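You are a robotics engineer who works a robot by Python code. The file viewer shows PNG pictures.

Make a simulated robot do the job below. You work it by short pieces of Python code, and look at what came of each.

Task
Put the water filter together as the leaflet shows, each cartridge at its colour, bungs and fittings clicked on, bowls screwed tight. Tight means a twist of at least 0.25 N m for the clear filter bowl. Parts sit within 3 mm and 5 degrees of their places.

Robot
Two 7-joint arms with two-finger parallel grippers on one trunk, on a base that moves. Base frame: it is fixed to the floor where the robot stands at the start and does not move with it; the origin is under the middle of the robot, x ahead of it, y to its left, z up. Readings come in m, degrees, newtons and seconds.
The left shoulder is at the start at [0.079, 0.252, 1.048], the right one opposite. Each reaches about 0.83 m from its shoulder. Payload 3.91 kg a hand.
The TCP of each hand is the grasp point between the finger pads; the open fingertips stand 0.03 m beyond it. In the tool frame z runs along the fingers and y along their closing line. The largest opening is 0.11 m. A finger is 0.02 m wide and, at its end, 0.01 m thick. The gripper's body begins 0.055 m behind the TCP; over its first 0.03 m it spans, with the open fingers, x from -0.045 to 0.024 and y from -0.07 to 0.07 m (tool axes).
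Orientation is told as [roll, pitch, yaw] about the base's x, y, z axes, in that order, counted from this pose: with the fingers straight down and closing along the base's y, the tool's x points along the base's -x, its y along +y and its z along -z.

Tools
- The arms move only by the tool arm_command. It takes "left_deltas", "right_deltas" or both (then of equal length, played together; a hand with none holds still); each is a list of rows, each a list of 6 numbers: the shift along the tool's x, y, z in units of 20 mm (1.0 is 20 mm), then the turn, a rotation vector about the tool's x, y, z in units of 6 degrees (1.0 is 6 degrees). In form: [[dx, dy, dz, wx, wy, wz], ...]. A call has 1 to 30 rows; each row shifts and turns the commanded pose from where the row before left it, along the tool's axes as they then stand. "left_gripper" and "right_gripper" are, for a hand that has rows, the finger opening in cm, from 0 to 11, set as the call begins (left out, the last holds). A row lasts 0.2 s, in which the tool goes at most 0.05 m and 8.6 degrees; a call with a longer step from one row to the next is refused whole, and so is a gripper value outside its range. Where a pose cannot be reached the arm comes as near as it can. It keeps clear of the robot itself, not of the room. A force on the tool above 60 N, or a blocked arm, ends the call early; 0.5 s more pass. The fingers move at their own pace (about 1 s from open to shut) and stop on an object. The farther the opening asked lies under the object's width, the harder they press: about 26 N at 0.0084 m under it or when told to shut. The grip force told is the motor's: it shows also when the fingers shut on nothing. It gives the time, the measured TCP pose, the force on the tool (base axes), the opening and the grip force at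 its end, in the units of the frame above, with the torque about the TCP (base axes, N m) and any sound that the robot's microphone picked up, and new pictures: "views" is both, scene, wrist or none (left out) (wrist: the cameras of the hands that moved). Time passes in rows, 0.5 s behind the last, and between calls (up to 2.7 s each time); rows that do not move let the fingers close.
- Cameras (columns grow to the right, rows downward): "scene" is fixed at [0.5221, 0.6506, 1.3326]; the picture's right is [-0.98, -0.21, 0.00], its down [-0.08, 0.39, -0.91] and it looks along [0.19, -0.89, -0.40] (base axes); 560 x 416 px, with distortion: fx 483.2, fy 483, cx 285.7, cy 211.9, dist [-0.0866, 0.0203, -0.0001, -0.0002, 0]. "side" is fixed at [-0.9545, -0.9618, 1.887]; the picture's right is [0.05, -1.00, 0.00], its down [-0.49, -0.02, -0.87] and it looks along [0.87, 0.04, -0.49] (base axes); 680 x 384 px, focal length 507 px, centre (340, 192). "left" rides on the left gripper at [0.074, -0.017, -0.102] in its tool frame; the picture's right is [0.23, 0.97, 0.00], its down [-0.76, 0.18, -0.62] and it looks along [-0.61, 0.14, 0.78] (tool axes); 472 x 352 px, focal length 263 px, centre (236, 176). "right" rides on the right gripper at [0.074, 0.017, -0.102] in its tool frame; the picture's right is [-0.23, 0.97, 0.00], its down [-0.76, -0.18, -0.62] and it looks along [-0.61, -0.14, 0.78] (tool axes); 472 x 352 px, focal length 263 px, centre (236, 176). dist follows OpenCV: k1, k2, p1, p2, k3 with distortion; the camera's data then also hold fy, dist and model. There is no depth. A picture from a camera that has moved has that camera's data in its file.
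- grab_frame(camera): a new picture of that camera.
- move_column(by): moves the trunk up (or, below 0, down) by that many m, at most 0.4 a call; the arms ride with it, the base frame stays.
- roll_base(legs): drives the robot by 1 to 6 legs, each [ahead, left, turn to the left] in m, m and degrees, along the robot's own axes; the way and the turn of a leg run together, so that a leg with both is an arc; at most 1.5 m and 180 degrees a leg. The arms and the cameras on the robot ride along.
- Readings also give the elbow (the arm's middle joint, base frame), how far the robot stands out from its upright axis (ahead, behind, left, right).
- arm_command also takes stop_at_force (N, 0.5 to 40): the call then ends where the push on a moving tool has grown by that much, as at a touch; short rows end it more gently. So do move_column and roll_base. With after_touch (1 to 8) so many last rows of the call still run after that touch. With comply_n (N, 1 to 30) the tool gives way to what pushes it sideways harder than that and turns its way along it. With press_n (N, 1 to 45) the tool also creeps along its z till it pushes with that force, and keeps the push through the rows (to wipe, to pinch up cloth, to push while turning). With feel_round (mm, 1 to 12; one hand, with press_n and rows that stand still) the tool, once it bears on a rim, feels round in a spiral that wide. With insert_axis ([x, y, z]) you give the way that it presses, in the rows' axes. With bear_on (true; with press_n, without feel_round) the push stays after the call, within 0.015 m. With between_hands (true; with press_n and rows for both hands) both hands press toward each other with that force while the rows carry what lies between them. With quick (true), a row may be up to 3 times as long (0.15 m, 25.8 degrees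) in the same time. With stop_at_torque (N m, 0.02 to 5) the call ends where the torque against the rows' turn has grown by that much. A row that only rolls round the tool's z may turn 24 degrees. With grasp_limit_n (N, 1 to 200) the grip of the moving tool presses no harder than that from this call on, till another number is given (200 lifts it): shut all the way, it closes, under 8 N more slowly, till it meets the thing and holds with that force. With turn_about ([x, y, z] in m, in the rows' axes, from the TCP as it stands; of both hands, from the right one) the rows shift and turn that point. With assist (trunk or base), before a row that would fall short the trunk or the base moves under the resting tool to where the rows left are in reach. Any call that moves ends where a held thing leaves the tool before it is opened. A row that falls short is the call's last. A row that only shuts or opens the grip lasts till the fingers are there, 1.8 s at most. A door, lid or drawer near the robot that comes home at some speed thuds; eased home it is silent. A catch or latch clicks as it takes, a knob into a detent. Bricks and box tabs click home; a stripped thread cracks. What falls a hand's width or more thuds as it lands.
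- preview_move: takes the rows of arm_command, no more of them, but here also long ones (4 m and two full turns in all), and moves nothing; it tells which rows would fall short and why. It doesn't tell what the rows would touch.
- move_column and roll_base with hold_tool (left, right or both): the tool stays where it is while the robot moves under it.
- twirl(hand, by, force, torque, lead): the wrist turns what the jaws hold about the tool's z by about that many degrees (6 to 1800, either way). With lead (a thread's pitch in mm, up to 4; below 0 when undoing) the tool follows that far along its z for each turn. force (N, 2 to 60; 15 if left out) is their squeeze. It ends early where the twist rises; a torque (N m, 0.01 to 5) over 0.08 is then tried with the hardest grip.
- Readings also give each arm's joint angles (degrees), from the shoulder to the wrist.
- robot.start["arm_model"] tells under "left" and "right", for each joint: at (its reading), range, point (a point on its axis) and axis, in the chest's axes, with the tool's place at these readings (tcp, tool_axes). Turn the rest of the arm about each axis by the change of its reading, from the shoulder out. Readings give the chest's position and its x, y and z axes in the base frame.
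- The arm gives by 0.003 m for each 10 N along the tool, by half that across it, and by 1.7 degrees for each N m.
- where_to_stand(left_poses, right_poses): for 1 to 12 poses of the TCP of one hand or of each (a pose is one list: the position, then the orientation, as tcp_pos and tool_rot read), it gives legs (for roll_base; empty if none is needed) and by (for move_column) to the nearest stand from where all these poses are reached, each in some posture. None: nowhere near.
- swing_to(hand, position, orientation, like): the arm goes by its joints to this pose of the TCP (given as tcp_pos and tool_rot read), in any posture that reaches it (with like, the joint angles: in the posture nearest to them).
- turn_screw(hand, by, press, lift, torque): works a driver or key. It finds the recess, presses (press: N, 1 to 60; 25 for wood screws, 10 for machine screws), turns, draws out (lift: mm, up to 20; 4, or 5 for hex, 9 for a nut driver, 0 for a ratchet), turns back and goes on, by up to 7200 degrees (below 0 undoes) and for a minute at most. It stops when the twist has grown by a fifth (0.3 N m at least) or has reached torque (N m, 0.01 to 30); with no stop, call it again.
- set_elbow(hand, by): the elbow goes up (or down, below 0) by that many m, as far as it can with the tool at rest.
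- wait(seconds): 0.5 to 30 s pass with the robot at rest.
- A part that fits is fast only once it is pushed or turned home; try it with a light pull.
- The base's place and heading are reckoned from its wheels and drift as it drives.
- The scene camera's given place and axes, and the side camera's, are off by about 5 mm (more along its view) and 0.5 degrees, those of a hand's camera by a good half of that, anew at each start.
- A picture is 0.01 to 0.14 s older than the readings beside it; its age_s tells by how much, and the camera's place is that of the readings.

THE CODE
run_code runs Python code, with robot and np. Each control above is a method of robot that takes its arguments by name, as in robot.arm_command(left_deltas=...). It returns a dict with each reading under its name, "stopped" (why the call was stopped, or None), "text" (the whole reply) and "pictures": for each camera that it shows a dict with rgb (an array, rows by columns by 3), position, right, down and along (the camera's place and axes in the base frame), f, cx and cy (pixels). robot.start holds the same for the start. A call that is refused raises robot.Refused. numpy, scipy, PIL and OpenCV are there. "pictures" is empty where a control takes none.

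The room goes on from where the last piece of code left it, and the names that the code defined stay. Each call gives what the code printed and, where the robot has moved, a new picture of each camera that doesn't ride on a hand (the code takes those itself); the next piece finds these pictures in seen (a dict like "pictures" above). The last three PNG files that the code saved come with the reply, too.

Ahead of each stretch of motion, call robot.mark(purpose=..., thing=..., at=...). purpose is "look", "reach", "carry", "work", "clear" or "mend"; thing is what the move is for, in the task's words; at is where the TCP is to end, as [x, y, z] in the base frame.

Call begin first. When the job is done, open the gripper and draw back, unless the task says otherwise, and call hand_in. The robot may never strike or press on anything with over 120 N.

Request:
begin()

```text
The code runs in /workdir/runs/start0.
time_s: 0.0
left_tcp_pos: [0.4783, 0.0861, 1.1968]
left_tool_rot: [0.0, 0.0, 0.0]
left_contact_force: [-0.6, 0.0, 0.2]
left_torque: [-0.01, -0.03, 0.01]
left_grip_width: 0.11
left_grip_force: 0.0
left_joint angles: [158.9, 17.3, -82.5, 73.5, -59.7, 115.2, -114.4]
left_elbow: [0.3366, 0.3245, 1.2453]
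right_tcp_pos: [0.4194, -0.2441, 1.1816]
right_tool_rot: [0.1, 0.0, 0.1]
right_contact_force: [0.7, -0.5, -0.1]
right_torque: [0.0, 0.01, 0.02]
right_grip_width: 0.1099
right_grip_force: 0.0
right_joint angles: [167.1, 45.2, -90.4, 96.9, 127.0, -115.2, 60.1]
right_elbow: [0.2627, -0.4656, 1.2236]
trunk travel left (down, up): [-0.31, 0.205]
robot x, y, heading: [-0.0002, -0.0023, 0.2]
stands out: [0.527, 0.314, 0.394, 0.535]
chest position: [0.0618, -0.0008, 1.0594]
chest axes: [[0.8377, 0.0, -0.5461], [0.0, 1.0, 0.0], [0.5461, 0.0, 0.8377]]
at 0 s; pictures: scene, side
```

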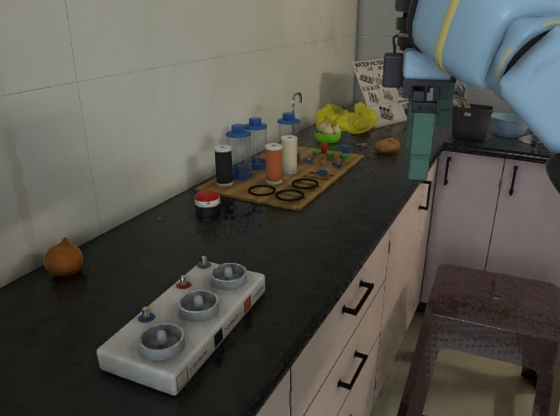

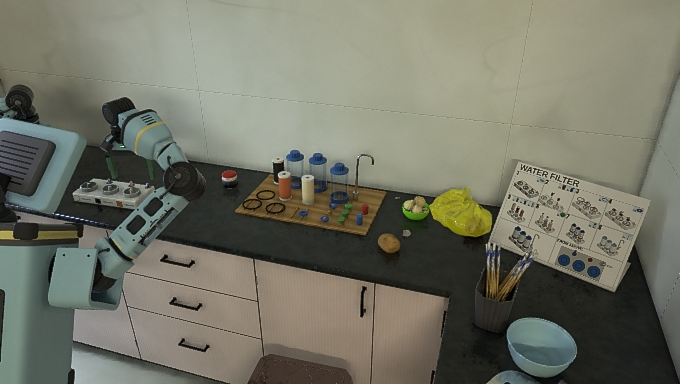

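```python
import numpy as np, cv2, json
from PIL import Image
s=robot.start
for k,v in s.items():
    if k not in('pictures','text'): print(k,v)
for k,v in s['pictures'].items():
    print(k,{a:b for a,b in v.items() if a!='rgb'})
def crop(p,box,scale,name):
    im=Image.fromarray(p['rgb'] if isinstance(p,dict) else p).crop(box)
    im=im.resize((int(im.width*scale),int(im.height*scale)),Image.LANCZOS); im.save(name)
crop(s['pictures']['side'],(480,150,670,300),6,'a.png')
crop(s['pictures']['side'],(210,135,440,250),5,'b.png')
crop(s['pictures']['scene'],(180,50,420,230),5,'c.png')
```

```text
stopped None
time_s 0.0
left_tcp_pos [0.4783, 0.0861, 1.1968]
left_tool_rot [0.0, 0.0, 0.0]
left_contact_force [-0.6, 0.0, 0.2]
left_torque [-0.01, -0.03, 0.01]
left_grip_width 0.11
left_grip_force 0.0
left_joint angles [158.9, 17.3, -82.5, 73.5, -59.7, 115.2, -114.4]
left_elbow [0.3366, 0.3245, 1.2453]
right_tcp_pos [0.4194, -0.2441, 1.1816]
right_tool_rot [0.1, 0.0, 0.1]
right_contact_force [0.7, -0.5, -0.1]
right_torque [0.0, 0.01, 0.02]
right_grip_width 0.1099
right_grip_force 0.0
right_joint angles [167.1, 45.2, -90.4, 96.9, 127.0, -115.2, 60.1]
right_elbow [0.2627, -0.4656, 1.2236]
trunk travel left (down, up) [-0.31, 0.205]
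robot x, y, heading [-0.0002, -0.0023, 0.2]
stands out [0.527, 0.314, 0.394, 0.535]
chest position [0.0618, -0.0008, 1.0594]
chest axes [[0.8377, 0.0, -0.5461], [0.0, 1.0, 0.0], [0.5461, 0.0, 0.8377]]
arm_model {'left': {'at': [158.92, 17.28, -82.48, 73.52, -59.67, 115.16, -114.44], 'range': [[-66.0, 170.0], [-23.0, 147.0], [-147.0, 147.0], [2.0, 144.0], [-164.0, 164.0], [-115.0, 115.0], [-172.0, 172.0]], 'point': [[0.02, 0.182, 0.0], [0.02, 0.252, 0.0], [0.0543, 0.2817, 0.089], [0.1338, 0.3225, 0.3062], [0.1519, 0.2581, 0.3842], [0.169, 0.0861, 0.5015], [0.199, 0.0861, 0.4554]], 'axis': [[0.0, -1.0, 0.0], [-0.9331, 0.0, 0.3597], [-0.3435, -0.297, -0.891], [0.939, -0.125, -0.3203], [-0.0819, 0.8235, -0.5614], [0.7624, 0.4145, 0.4968], [-0.5461, 0.0005, 0.8377]], 'slides': [False, False, False, False, False, False, False], 'tcp': [0.2728, 0.086, 0.3424], 'tool_axes': [[-0.8377, -0.0008, -0.5461], [-0.0004, 1.0, -0.0008], [0.5461, -0.0005, -0.8377]]}, 'right': {'at': [167.12, 45.21, -90.44, 96.91, 126.99, -115.17, 60.11], 'range': [[-66.0, 170.0], [-23.0, 147.0], [-147.0, 147.0], [2.0, 144.0], [-164.0, 164.0], [-115.0, 115.0], [-172.0, 172.0]], 'point': [[0.02, -0.182, 0.0], [0.02, -0.252, 0.0], [0.0357, -0.3229, 0.0686], [0.0772, -0.4671, 0.2492], [0.0968, -0.4085, 0.3314], [0.1273, -0.2446, 0.4573], [0.1573, -0.2446, 0.4112]], 'axis': [[0.0, -1.0, 0.0], [0.9748, 0.0, -0.223], [0.1571, -0.7097, 0.6867], [-0.9736, 0.0054, 0.2283], [0.1456, 0.7847, 0.6025], [0.7263, -0.4983, 0.4735], [0.5461, 0.0, -0.8377]], 'slides': [False, False, False, False, False, False, False], 'tcp': [0.231, -0.2446, 0.2981], 'tool_axes': [[-0.8377, 0.0, -0.5461], [0.0, 1.0, 0.0], [0.5461, 0.0, -0.8377]]}}
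scene {'position': array([0.5221, 0.6506, 1.3326]), 'right': array([-0.9778, -0.2096,  0.    ]), 'down': array([-0.0846,  0.3947, -0.9149]), 'along': array([ 0.1917, -0.8946, -0.4037]), 'f': 483.2, 'cx': 285.7, 'cy': 211.9, 'fy': 483.0, 'dist': array([-0.0866,  0.0203, -0.0001, -0.0002,  0.    ]), 'model': 'radial', 'age_s': 0.119}
right {'position': array([ 0.3461, -0.2276,  1.284 ]), 'right': array([ 2.266e-01,  9.740e-01, -9.000e-04]), 'down': array([ 0.7611, -0.1765,  0.6242]), 'along': array([ 0.6078, -0.1422, -0.7812]), 'f': 263.4, 'cx': 236.0, 'cy': 176.0, 'age_s': 0.131}
left {'position': array([0.405 , 0.068 , 1.2992]), 'right': array([-0.2285,  0.9736, -0.0012]), 'down': array([0.7608, 0.1793, 0.6238]), 'along': array([ 0.6074,  0.1416, -0.7816]), 'f': 263.4, 'cx': 236.0, 'cy': 176.0, 'age_s': 0.106}
side {'position': array([-0.9545, -0.9618,  1.887 ]), 'right': array([ 0.0502, -0.9987,  0.    ]), 'down': array([-0.4901, -0.0246, -0.8713]), 'along': array([ 0.8702,  0.0438, -0.4907]), 'f': 506.9, 'cx': 340.0, 'cy': 192.0, 'age_s': 0.12}
at 0 s; pictures: a.png, b.png, c.png
```

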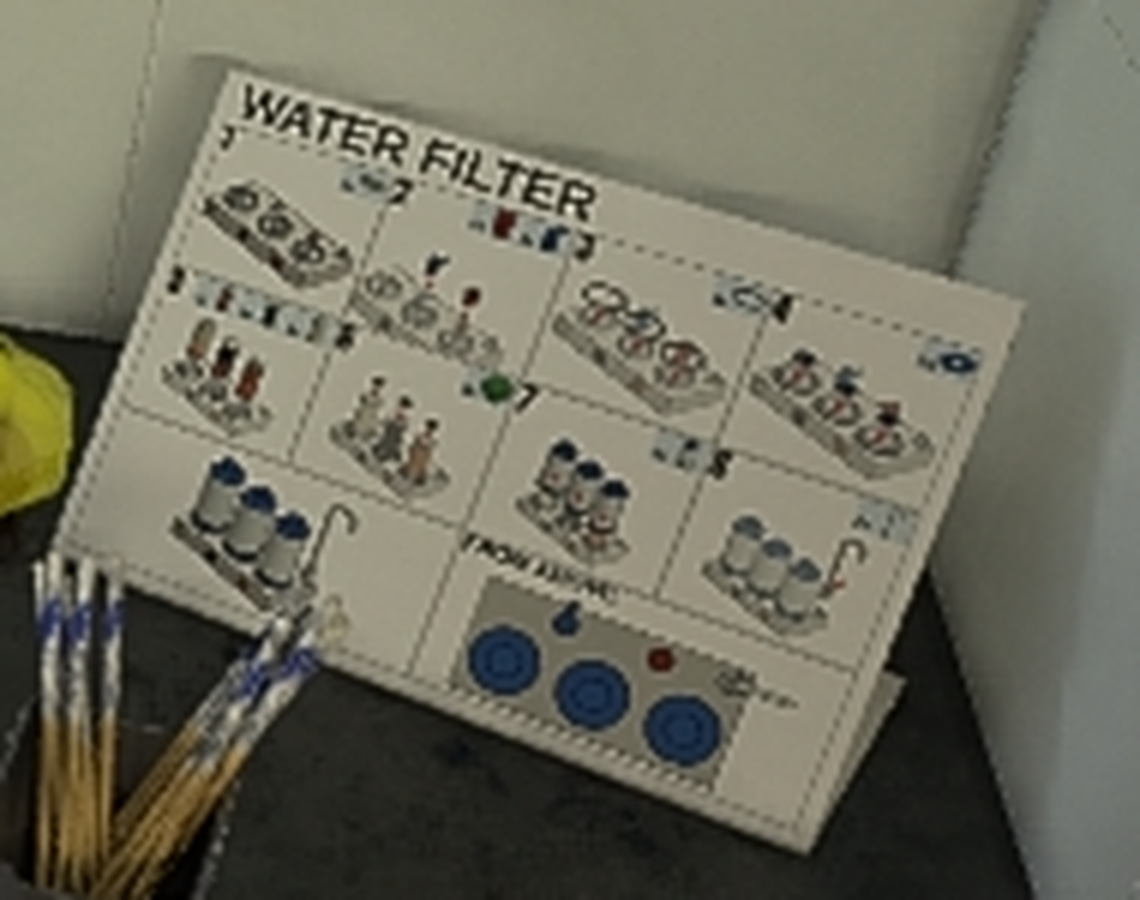

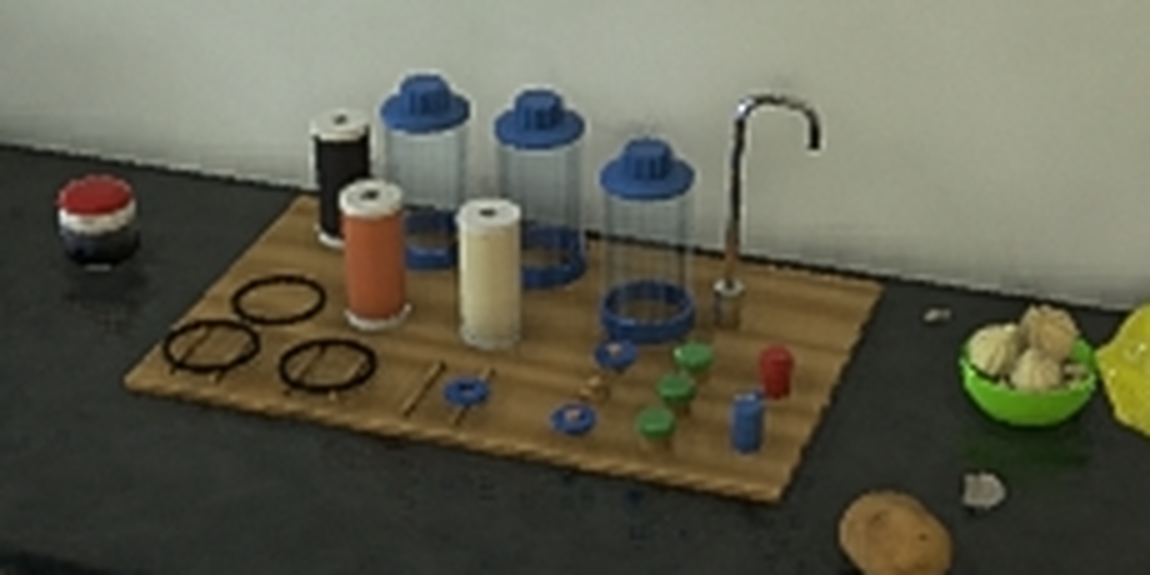

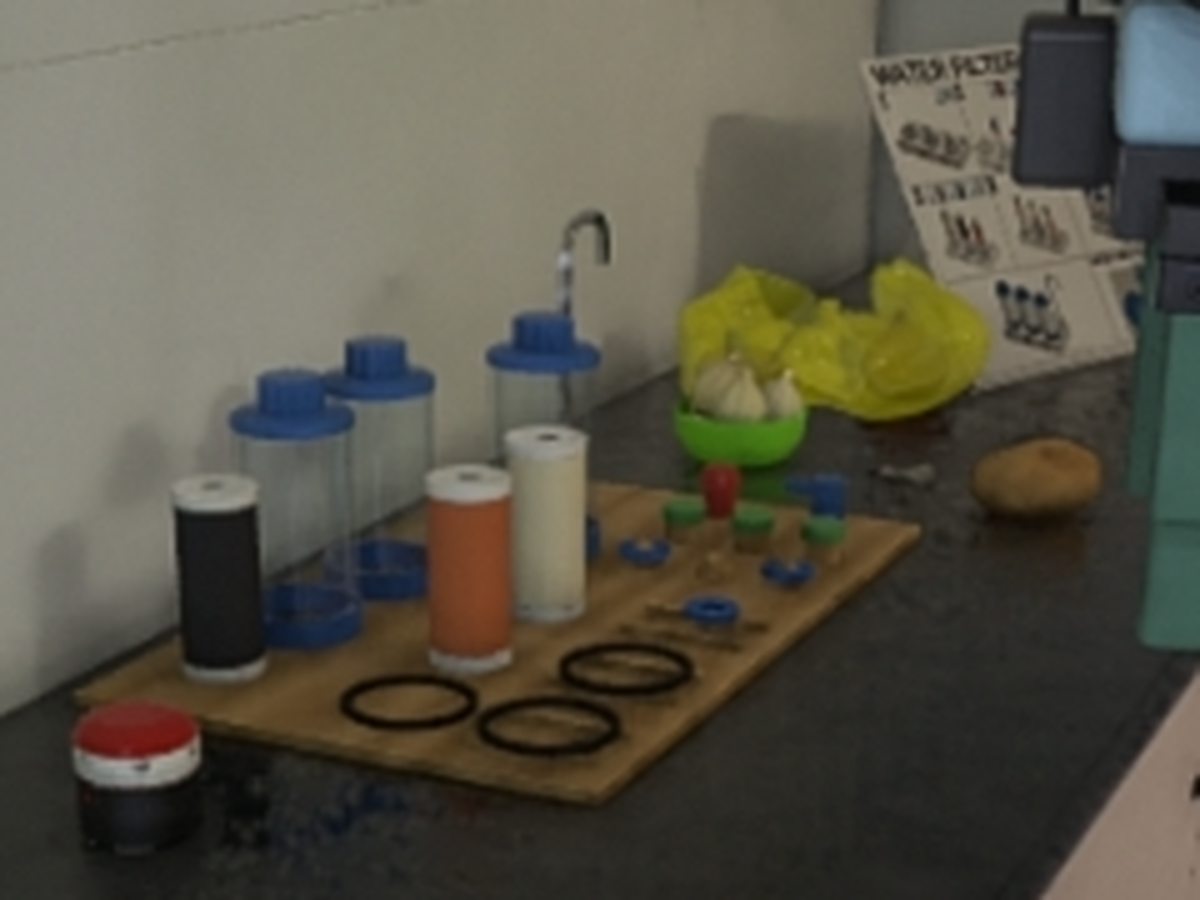

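```python
def avg(cam,n=8):
    ims=[];p=None
    for i in range(n):
        r=robot.grab_frame(camera=cam); p=r['pictures'][cam]; ims.append(p['rgb'].astype(float))
    p=dict(p); p['rgb']=np.clip(np.mean(ims,0)+.5,0,255).astype(np.uint8); return p
S0=avg('side',12); C0=avg('scene',12); L0=avg('left',4); R0=avg('right',4)
crop(S0,(490,155,660,295),8,'a.png')
crop(L0,(0,0,472,352),2.5,'b.png')
crop(R0,(0,0,472,352),2.5,'c.png')
print(robot.grab_frame(camera='left')['text'])
```

```text
taken
at 0 s; pictures: a.png, b.png, c.png
```

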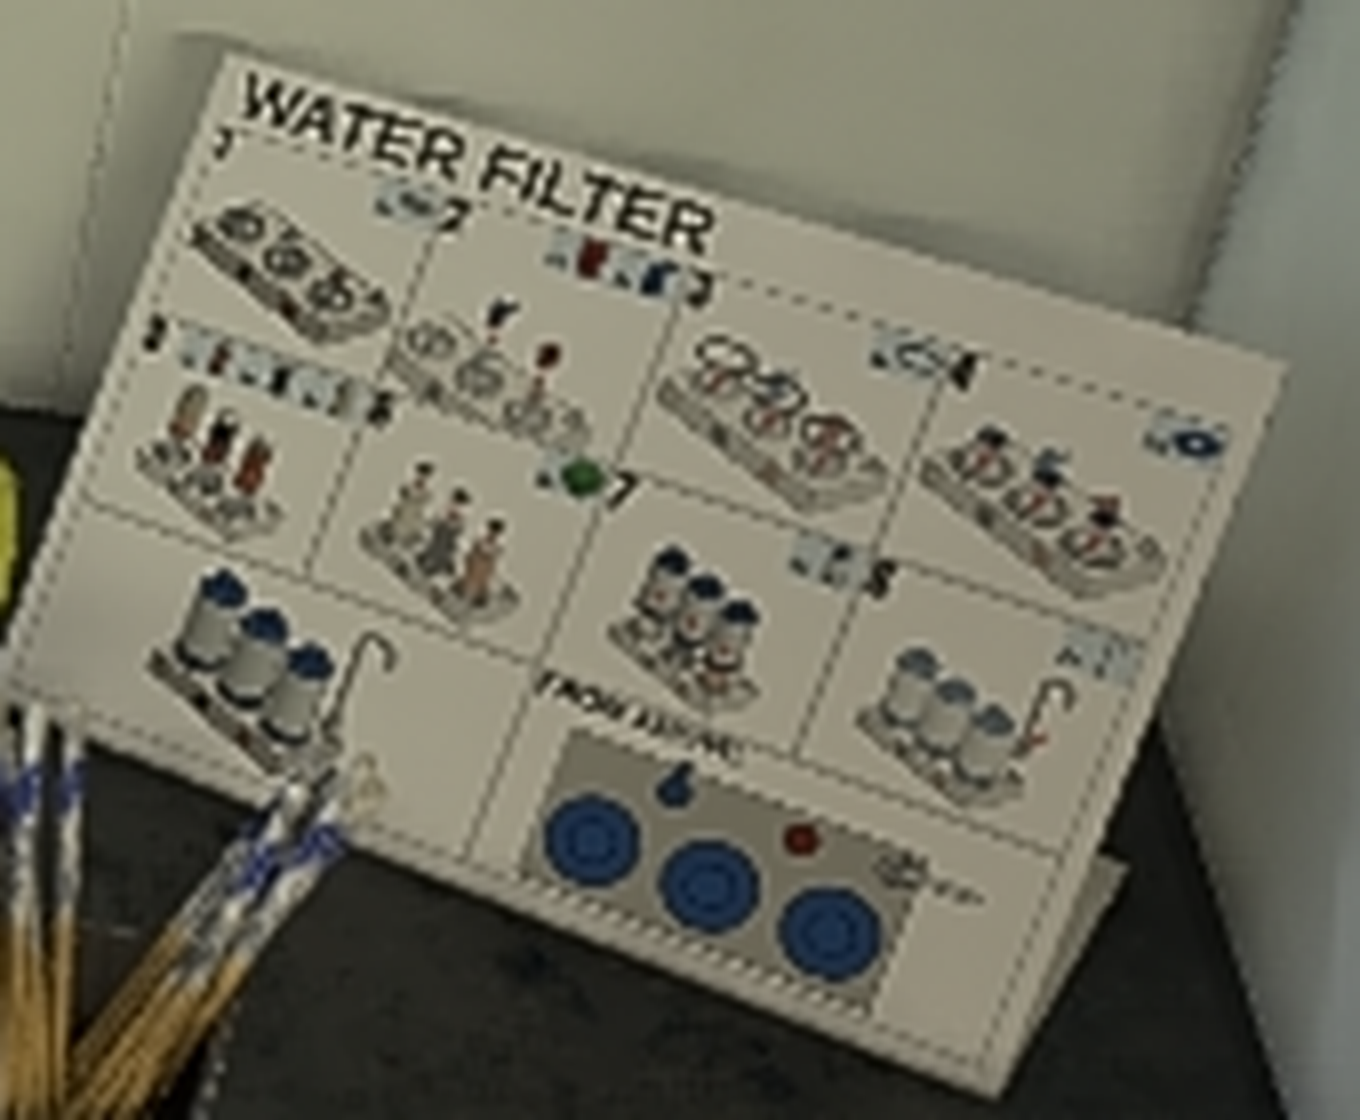

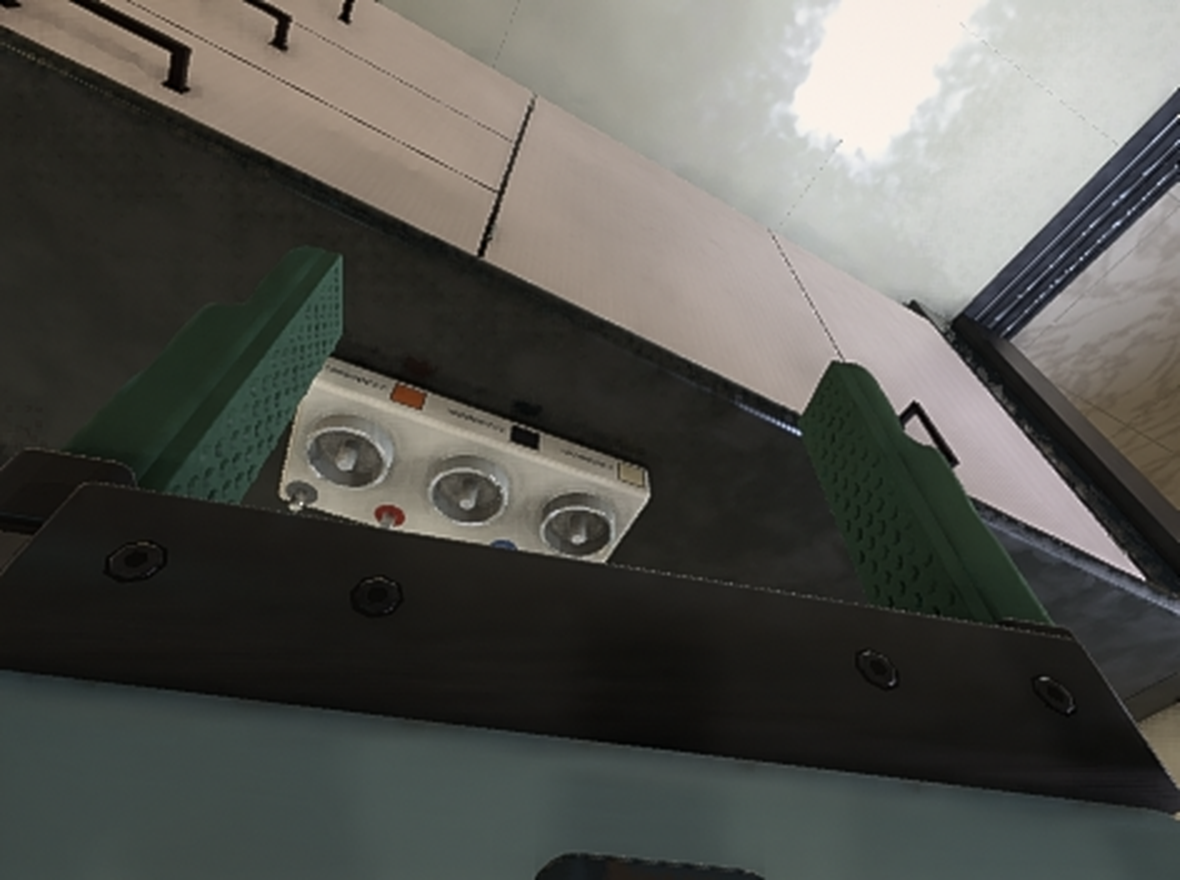

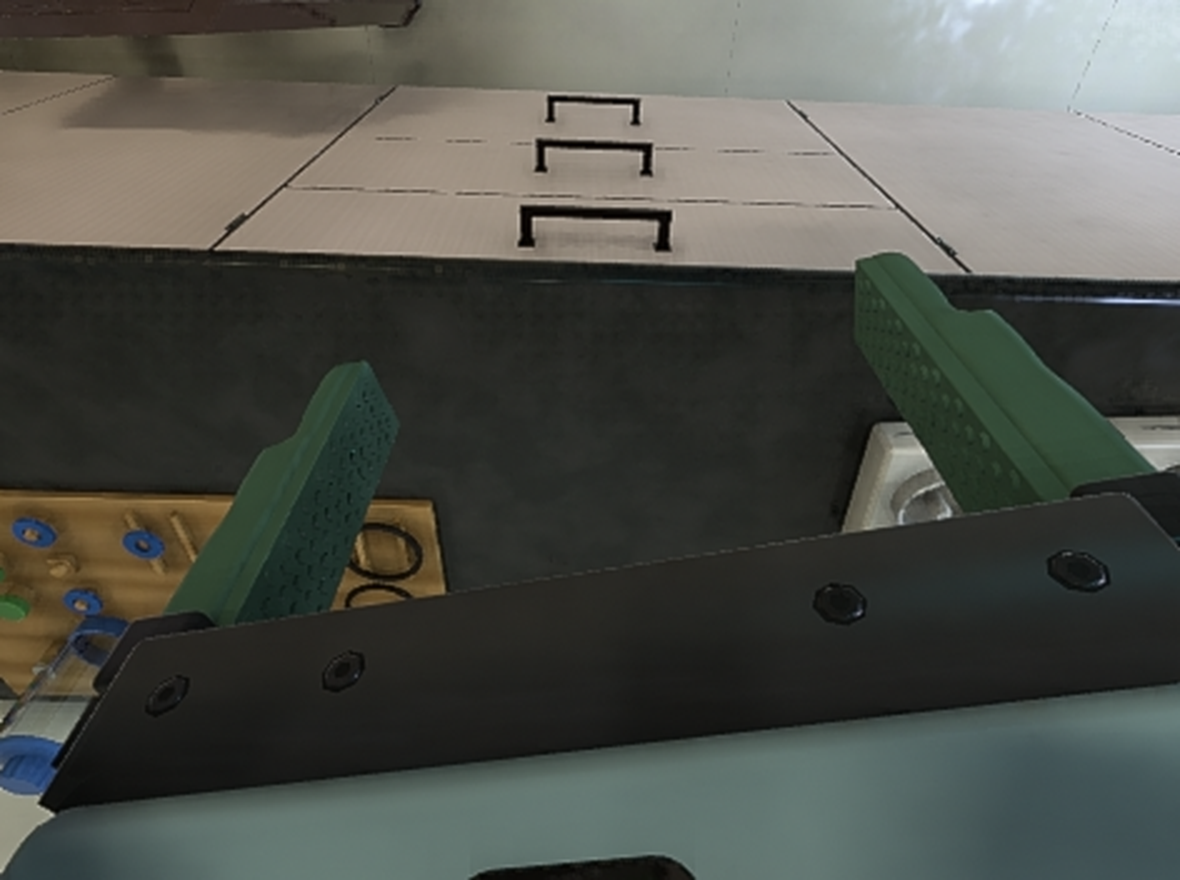

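```python
def ray(p,u,v):
    x=(u-p['cx'])/p['f']; y=(v-p['cy'])/p.get('fy',p['f'])
    if 'dist' in p and p.get('dist') is not None:
        K=np.array([[p['f'],0,p['cx']],[0,p.get('fy',p['f']),p['cy']],[0,0,1.]])
        x,y=cv2.undistortPoints(np.array([[[u,v]]],float),K,np.array(p['dist'],float))[0,0]
    d=np.array(p['along'])+x*np.array(p['right'])+y*np.array(p['down'])
    return np.array(p['position'],float),d/np.linalg.norm(d)
def proj(p,P):
    P=np.atleast_2d(P)-np.array(p['position'])
    z=P@np.array(p['along']); x=P@np.array(p['right'])/z; y=P@np.array(p['down'])/z
    if 'dist' in p and p.get('dist') is not None:
        k1,k2,p1,p2,k3=p['dist']; r2=x*x+y*y; g=1+k1*r2+k2*r2*r2+k3*r2**3
        x,y=x*g+2*p1*x*y+p2*(r2+2*x*x), y*g+p1*(r2+2*y*y)+2*p2*x*y
    return np.stack([p['cx']+p['f']*x,p['cy']+p.get('fy',p['f'])*y],-1)
def onz(p,u,v,z):
    o,d=ray(p,u,v); return o+d*(z-o[2])/d[2]
def tri(obs):
    A=np.zeros((3,3));b=np.zeros(3);rs=[]
    for p,u,v in obs:
        o,d=ray(p,u,v);M=np.eye(3)-np.outer(d,d);A+=M;b+=M@o;rs.append((o,M))
    X=np.linalg.solve(A,b); return X,[float(np.linalg.norm(M@(X-o))) for o,M in rs]
from PIL import ImageDraw
def gcrop(p,box,scale,name,step=10,pts=None,gain=1.0):
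    a=p['rgb'] if isinstance(p,dict) else p
    a=np.clip(a.astype(float)*gain,0,255).astype(np.uint8)
    im=Image.fromarray(a).crop(box)
    im=im.resize((int(im.width*scale),int(im.height*scale)),Image.BICUBIC)
    d=ImageDraw.Draw(im)
    for u in range((box[0]//step+1)*step,box[2],step):
        X=(u+.5-box[0])*scale; d.line([X,0,X,8],fill=(255,255,0)); d.text((X+2,8),str(u),fill=(255,255,0))
    for v in range((box[1]//step+1)*step,box[3],step):
        Y=(v+.5-box[1])*scale; d.line([0,Y,8,Y],fill=(255,255,0)); d.text((10,Y-4),str(v),fill=(255,255,0))
    if pts is not None:
        for q in np.atleast_2d(pts):
            X=(q[0]+.5-box[0])*scale;Y=(q[1]+.5-box[1])*scale
            d.ellipse([X-1.5,Y-1.5,X+1.5,Y+1.5],fill=(255,0,255))
    im.save(name)
gcrop(C0,(85,245,280,405),6,'a.png')
gcrop(L0,(100,130,270,235),7,'b.png')
gcrop(S0,(65,170,165,220),12,'c.png')
```

```text
at 0 s; pictures: a.png, b.png, c.png
```

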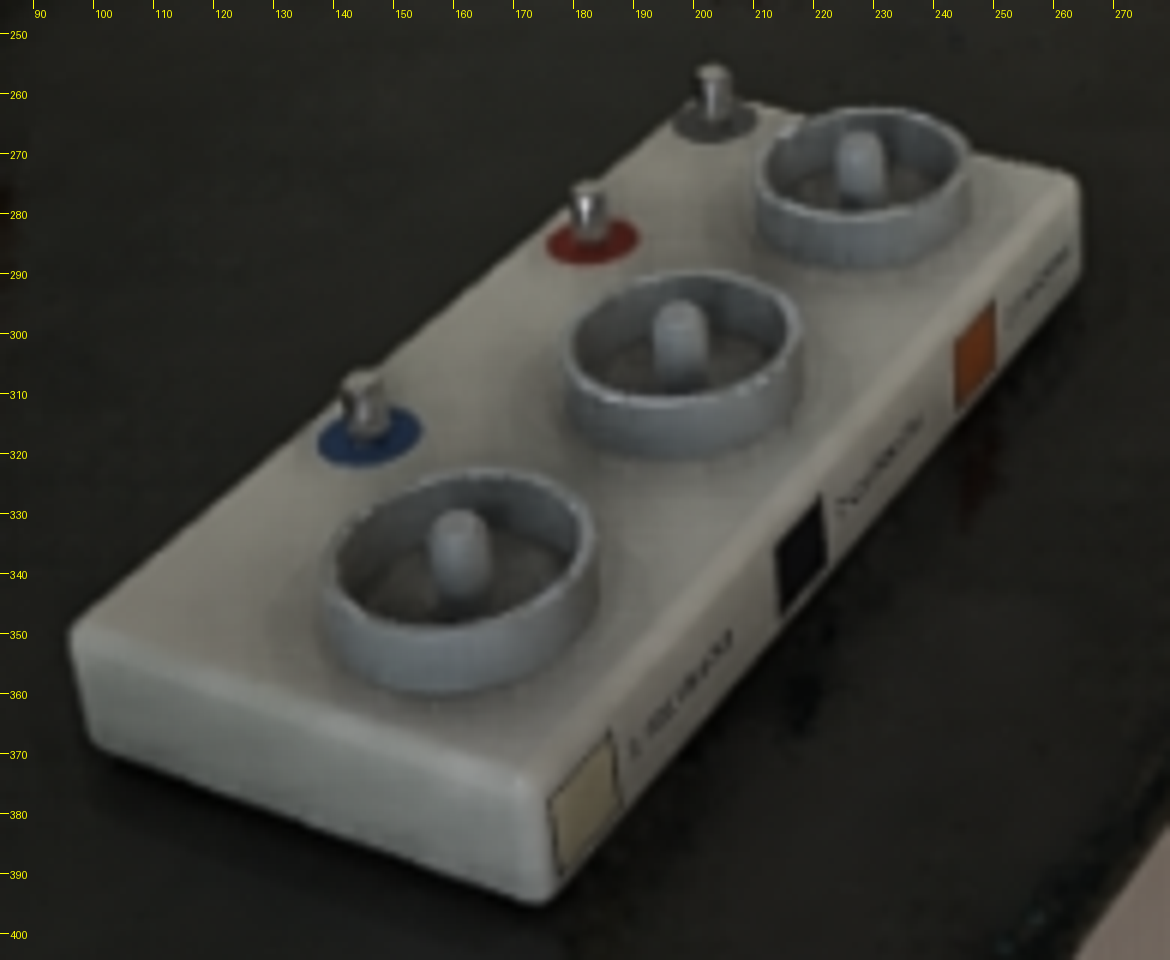

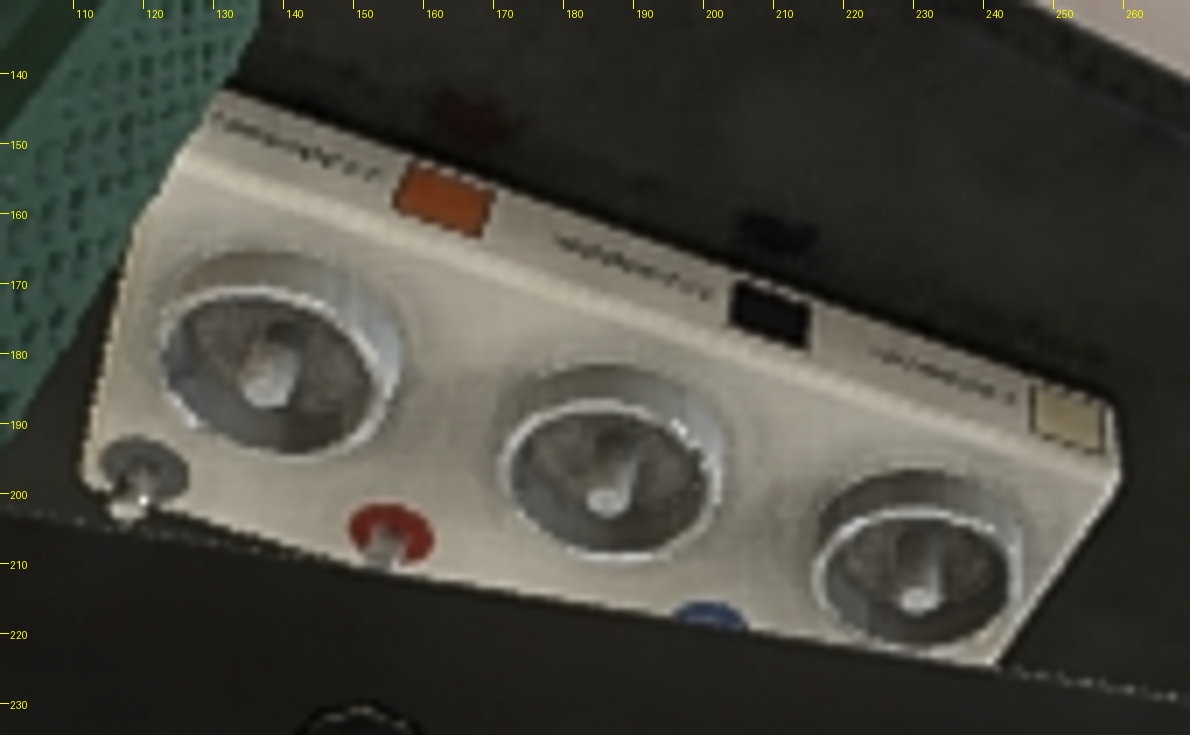

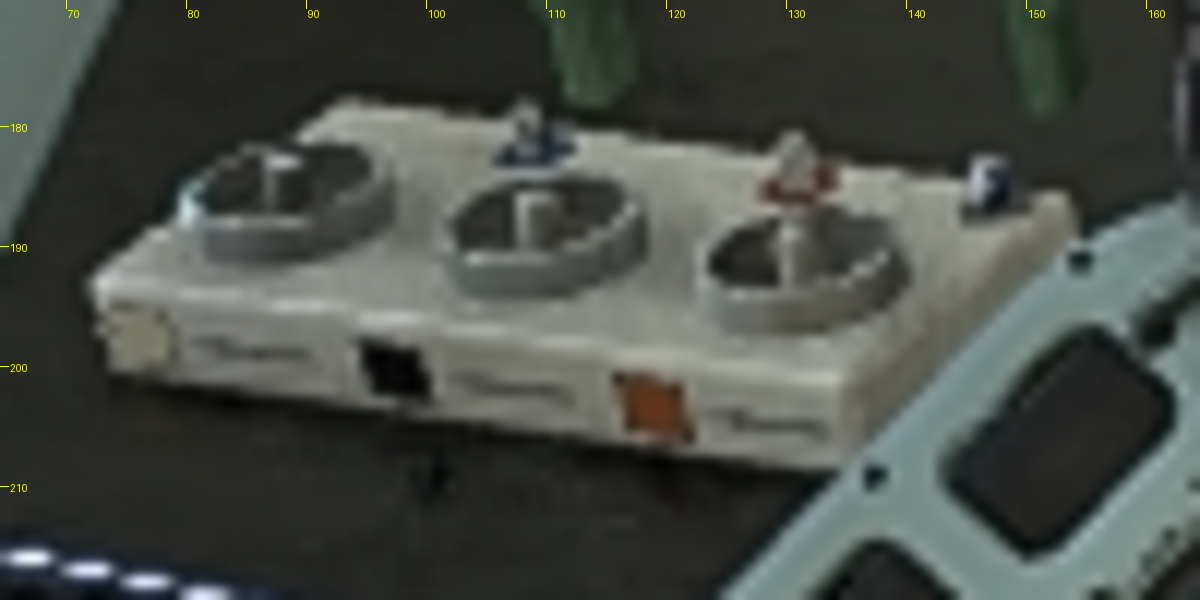

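```python
for n,obs in dict(
 sp1=[(C0,161,331),(L0,230.5,215),(S0,87.5,183)],
 sp2=[(C0,198,296),(L0,186,201.3),(S0,109,186)],
 sp3=[(C0,227.8,268),(L0,137.5,185.5),(S0,130.3,189)],
 redspot=[(C0,183.3,284.5),(L0,155.5,205.8),(S0,131,184.5)],
 greyspot=[(C0,203.5,264.5),(L0,120.3,196.5),(S0,147.3,186)],
 bluespot=[(C0,146,317),(S0,109,181.8)],
 black=[(C0,218,337),(L0,209.5,174.3),(S0,97.3,200.3)],
 orange=[(C0,247,303.5),(L0,163,157.8),(S0,119,203.5)],
 cream=[(C0,182,378.5),(L0,252,189.3),(S0,76,197.7)]).items():
    X,e=tri(obs); print(n,X.round(4),np.round(e,4), tri(obs[:2])[0].round(4))
gcrop(C0,(185,85,375,220),6,'a.png')
gcrop(S0,(228,140,395,242),7,'b.png')
gcrop(R0,(0,185,190,325),6,'c.png')
```

```text
sp1 [0.8084 0.1531 0.9095] [0.0011 0.0049 0.0039] [0.8103 0.1516 0.9099]
sp2 [0.791  0.0562 0.908 ] [0.0012 0.0051 0.004 ] [0.793  0.0546 0.9083]
sp3 [ 0.7724 -0.0395  0.9066] [0.0014 0.0051 0.0041] [ 0.7759 -0.0433  0.9048]
redspot [ 0.8446 -0.0071  0.8849] [0.0029 0.005  0.0025] [ 0.848  -0.0105  0.8821]
greyspot [ 0.8344 -0.0804  0.8851] [0.0033 0.0054 0.0029] [ 0.8394 -0.0863  0.8802]
bluespot [0.8626 0.0969 0.8839] [0.0001 0.0001] [0.8626 0.0969 0.8839]
black [0.7473 0.0939 0.8642] [0.0009 0.004  0.0032] [0.7492 0.092  0.8634]
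orange [ 0.7287 -0.0031  0.8632] [0.001  0.004  0.0034] [ 0.7314 -0.0062  0.8611]
cream [0.7657 0.1907 0.8643] [0.0009 0.0047 0.0041] [0.7671 0.1895 0.8652]
at 0 s; pictures: a.png, b.png, c.png
```

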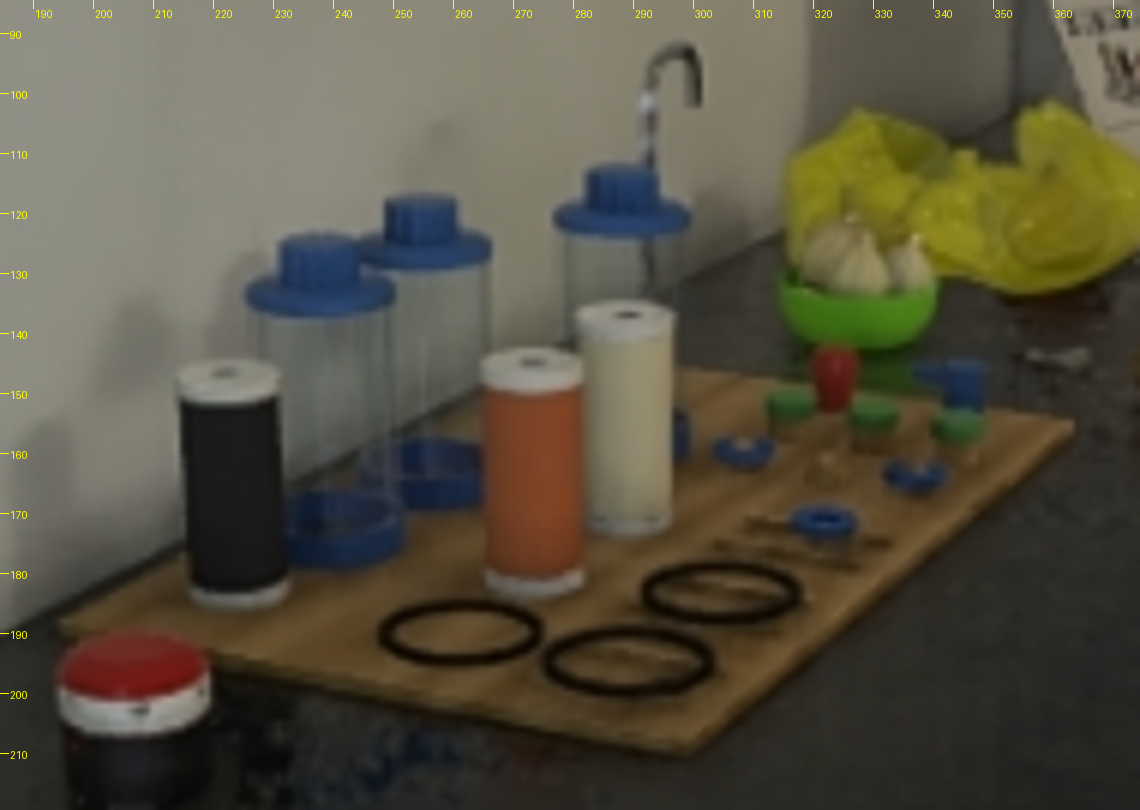

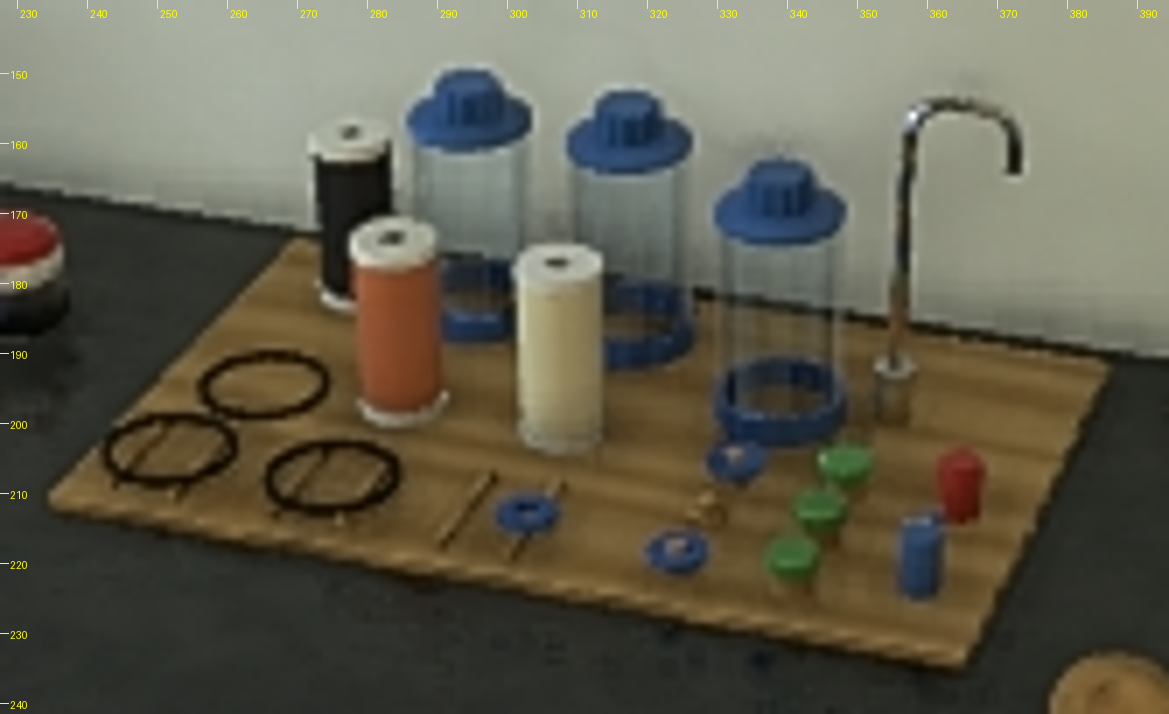

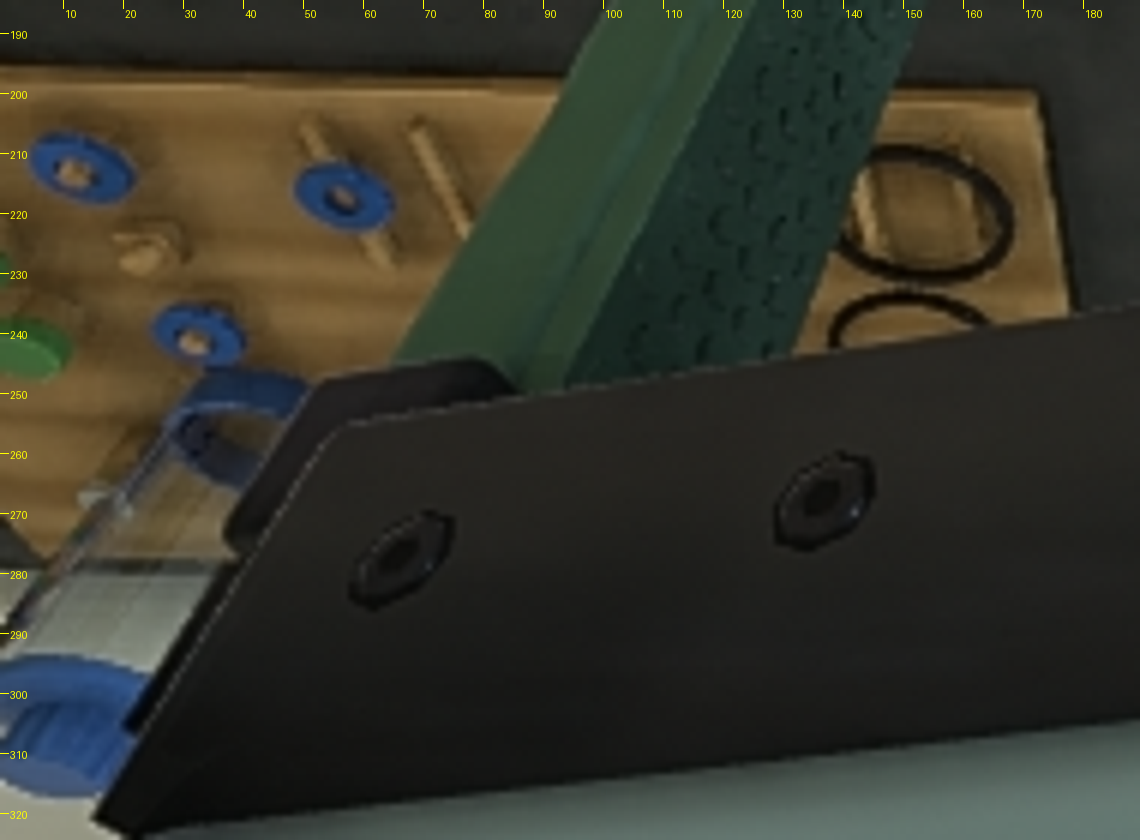

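```python
P={}
for n,obs in dict(
 black=[(C0,222.3,146.5),(S0,277.5,158.4)],
 orange=[(C0,273.3,144.5),(S0,283.7,173.4)],
 cream=[(C0,289,136.8),(S0,307,177)],
 bowlA=[(C0,237.8,125),(S0,294.5,151.3)],
 bowlB=[(C0,254.6,118),(S0,317.3,154.2)],
 bowlC=[(C0,288.3,113),(S0,339,164)],
 ringA=[(C0,261.3,189.8),(S0,265.3,194.4)],
 ringB=[(C0,289.3,194.5),(S0,252,203.7),(R0,153,220)],
 ringC=[(C0,304.8,183.2),(S0,275,207.6)],
 washA=[(C0,321.8,171),(S0,302.8,212.3),(R0,56.5,217.5)],
 washB=[(C0,337,163.3),(S0,324.2,218),(R0,13,212.8)],
 washC=[(C0,308.3,159.3),(S0,332.7,205),(R0,32.3,240.5)],
 bungA=[(C0,344,154.3),(S0,340.7,218)],
 bungB=[(C0,330,152.3),(S0,344.7,211.3)],
 bungC=[(C0,316.3,150.8),(S0,348.3,205.2)],
 red=[(C0,323.7,143),(S0,364.8,205.2)],
 elbow=[(C0,345.3,145),(S0,359,215)],
 taptip=[(C0,300.5,102),(S0,372.3,164)],
 taptop=[(C0,297,92.3),(S0,364,154.3)],
 b_fl=[(C0,299.5,209),(S0,234.5,210.5),(R0,172,200.5)],
 b_fr=[(C0,363.5,155),(S0,365.5,232.5)],
 b_bl=[(C0,194,188.3),(S0,269,173.5)],
 jar=[(C0,206.5,195),(S0,229,173.5)],
 ).items():
    X,e=tri(obs); P[n]=X; print(n,X.round(4),np.round(e,4))
for n,(u,v) in dict(edge1=(100,226),edge2=(255,256),edge3=(448,292),edge4=(448,384),wall1=(200,162),wall2=(430,196),leafbl=(489,243),leafbr=(614,292),cup=(494,322),potato=(389,247)).items():
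    print(n,onz(S0,u,v,0.845).round(3))
for n,(u,v) in dict(stool1=(441,266),stool2=(560,285),stool3=(430,310),).items():
    print(n,onz(C0,u,v,0.45).round(3))
for n,(u,v) in dict(stool1=(265,356),stool2=(347,366),stool3=(247,383)).items():
    print(n,onz(S0,u,v,0.45).round(3))
crop(C0,(0,0,560,416),2.5,'a.png')
crop(S0,(0,0,680,384),2.2,'b.png')
```

```text
black [ 0.9731 -0.5991  0.9545] [0.0014 0.0014]
orange [ 0.8365 -0.6458  0.955 ] [0.0011 0.0011]
cream [ 0.811  -0.7421  0.9541] [0.0015 0.0015]
bowlA [ 0.9501 -0.6765  0.9994] [0.0019 0.0019]
bowlB [ 0.9263 -0.7737  0.9996] [0.002 0.002]
bowlC [ 0.8397 -0.8673  0.9995] [0.0022 0.0022]
ringA [ 0.8515 -0.5609  0.8474] [0.0009 0.0009]
ringB [ 0.7637 -0.5262  0.8555] [0.0021 0.0022 0.0037]
ringC [ 0.7391 -0.6202  0.8538] [0.0004 0.0004]
washA [ 0.7036 -0.738   0.8578] [0.0058 0.0035 0.0074]
washB [ 0.6664 -0.8236  0.8584] [0.0067 0.0034 0.0082]
washC [ 0.7639 -0.85    0.858 ] [0.0074 0.0036 0.009 ]
bungA [ 0.655  -0.8832  0.8665] [0.0008 0.0008]
bungB [ 0.7031 -0.8962  0.8666] [0.001 0.001]
bungC [ 0.7511 -0.9083  0.8654] [0.0012 0.0012]
red [ 0.7355 -0.9727  0.8762] [0.0016 0.0016]
elbow [ 0.6582 -0.9516  0.8793] [0.0013 0.0013]
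taptip [ 0.8239 -0.9981  1.0108] [0.002 0.002]
taptop [ 0.83   -0.9649  1.0492] [0.0016 0.0016]
b_fl [ 0.7243 -0.4639  0.8441] [0.0028 0.0023 0.0037]
b_fr [ 0.5964 -0.9769  0.8415] [0.0025 0.0025]
b_bl [ 1.0443 -0.5427  0.8442] [0.0016 0.0016]
jar [ 0.946  -0.3907  0.8911] [0.0014 0.0014]
edge1 [0.589 0.015 0.845]
edge2 [ 0.433 -0.601  0.845]
edge3 [ 0.279 -1.235  0.845]
edge4 [-0.072 -1.188  0.845]
wall1 [ 1.146 -0.2    0.845]
wall2 [ 0.878 -1.242  0.845]
leafbl [ 0.551 -1.416  0.845]
leafbr [ 0.305 -1.75   0.845]
cup [ 0.154 -1.35   0.845]
potato [ 0.509 -1.06   0.845]
stool1 [ 0.287 -0.947  0.45 ]
stool2 [-0.113 -0.893  0.45 ]
stool3 [ 0.342 -0.657  0.45 ]
stool1 [ 0.355 -0.62   0.45 ]
stool2 [ 0.324 -0.923  0.45 ]
stool3 [ 0.232 -0.58   0.45 ]
at 0 s; pictures: a.png, b.png
```

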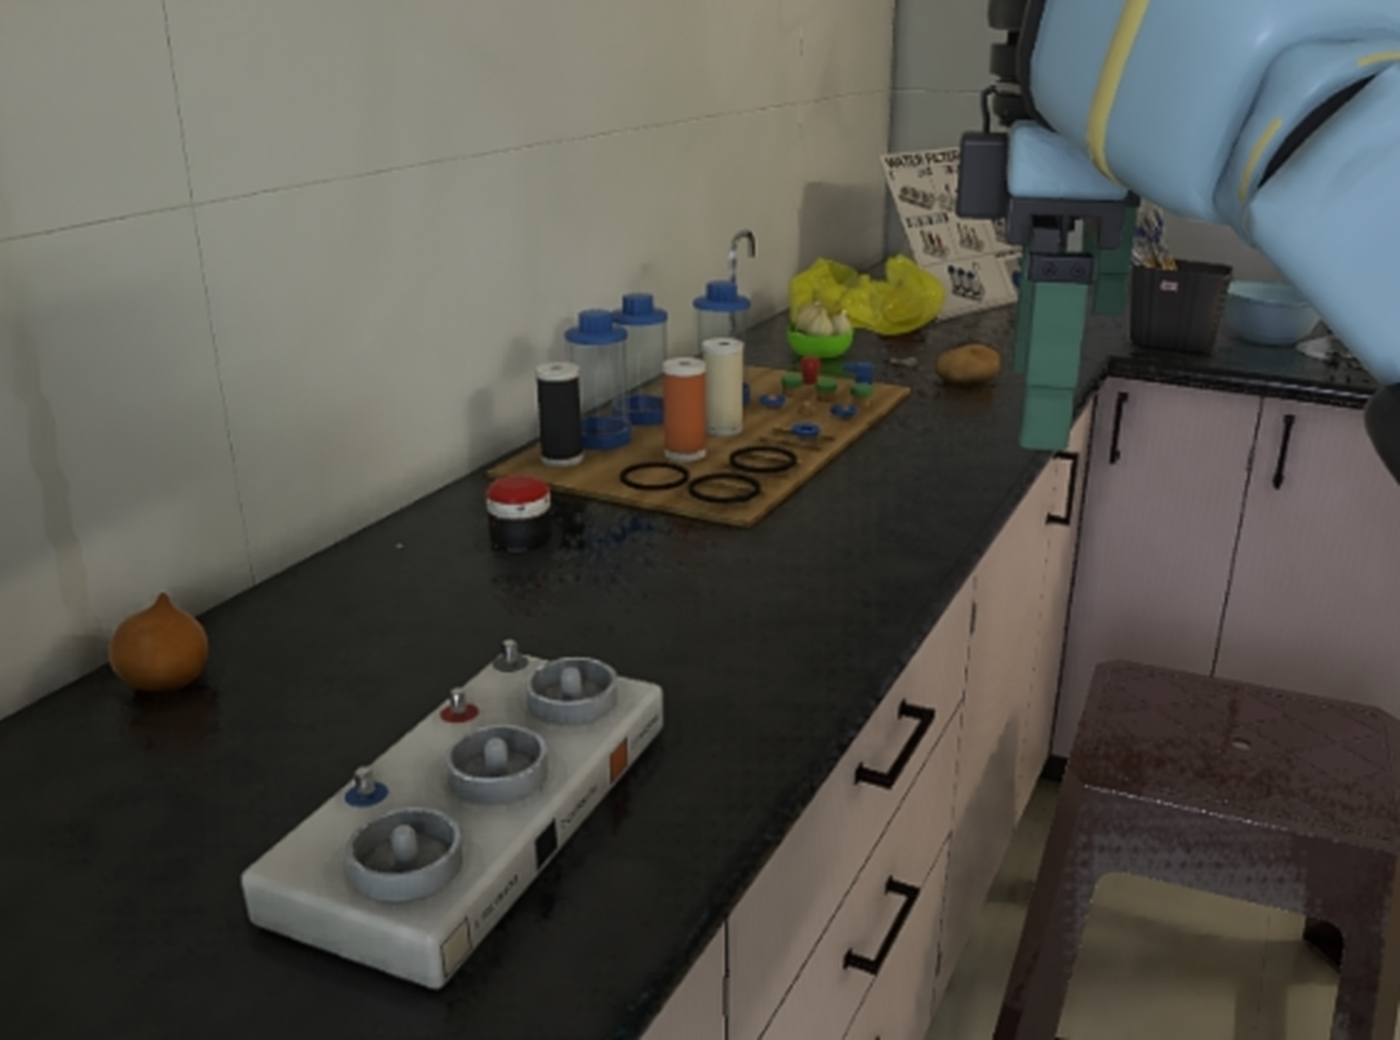

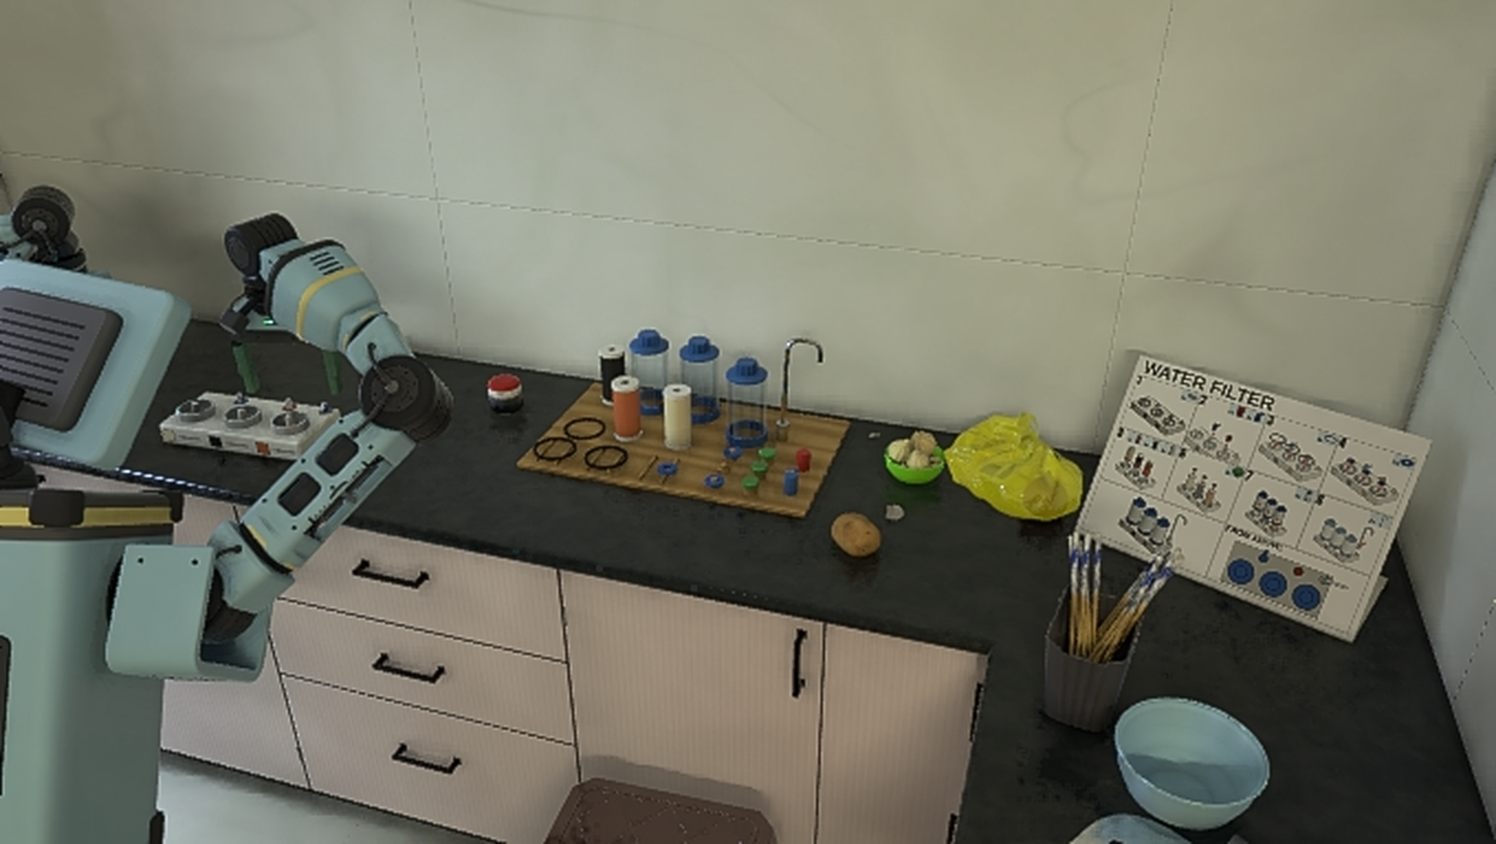

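```python
S0=avg('side',30)
src=np.float32([[490+226/8-.5,155+52/8-.5],[490+1288/8-.5,155+362/8-.5],[490+997/8-.5,155+1097/8-.5],[490-12/8-.5,155+705/8-.5]])
W,H=1500,1060
Hm=cv2.getPerspectiveTransform(src,np.float32([[0,0],[W,0],[W,H],[0,H]]))
im=cv2.warpPerspective(S0['rgb'],Hm,(W,H),flags=cv2.INTER_LANCZOS4).astype(float)
im=np.clip(im*1.45,0,255).astype(np.uint8)
Image.fromarray(im).save('a.png')
Image.fromarray(im[700:1060,750:1500]).resize((1500,720),Image.BICUBIC).save('b.png')
```

```text
at 0 s; pictures: a.png, b.png
```

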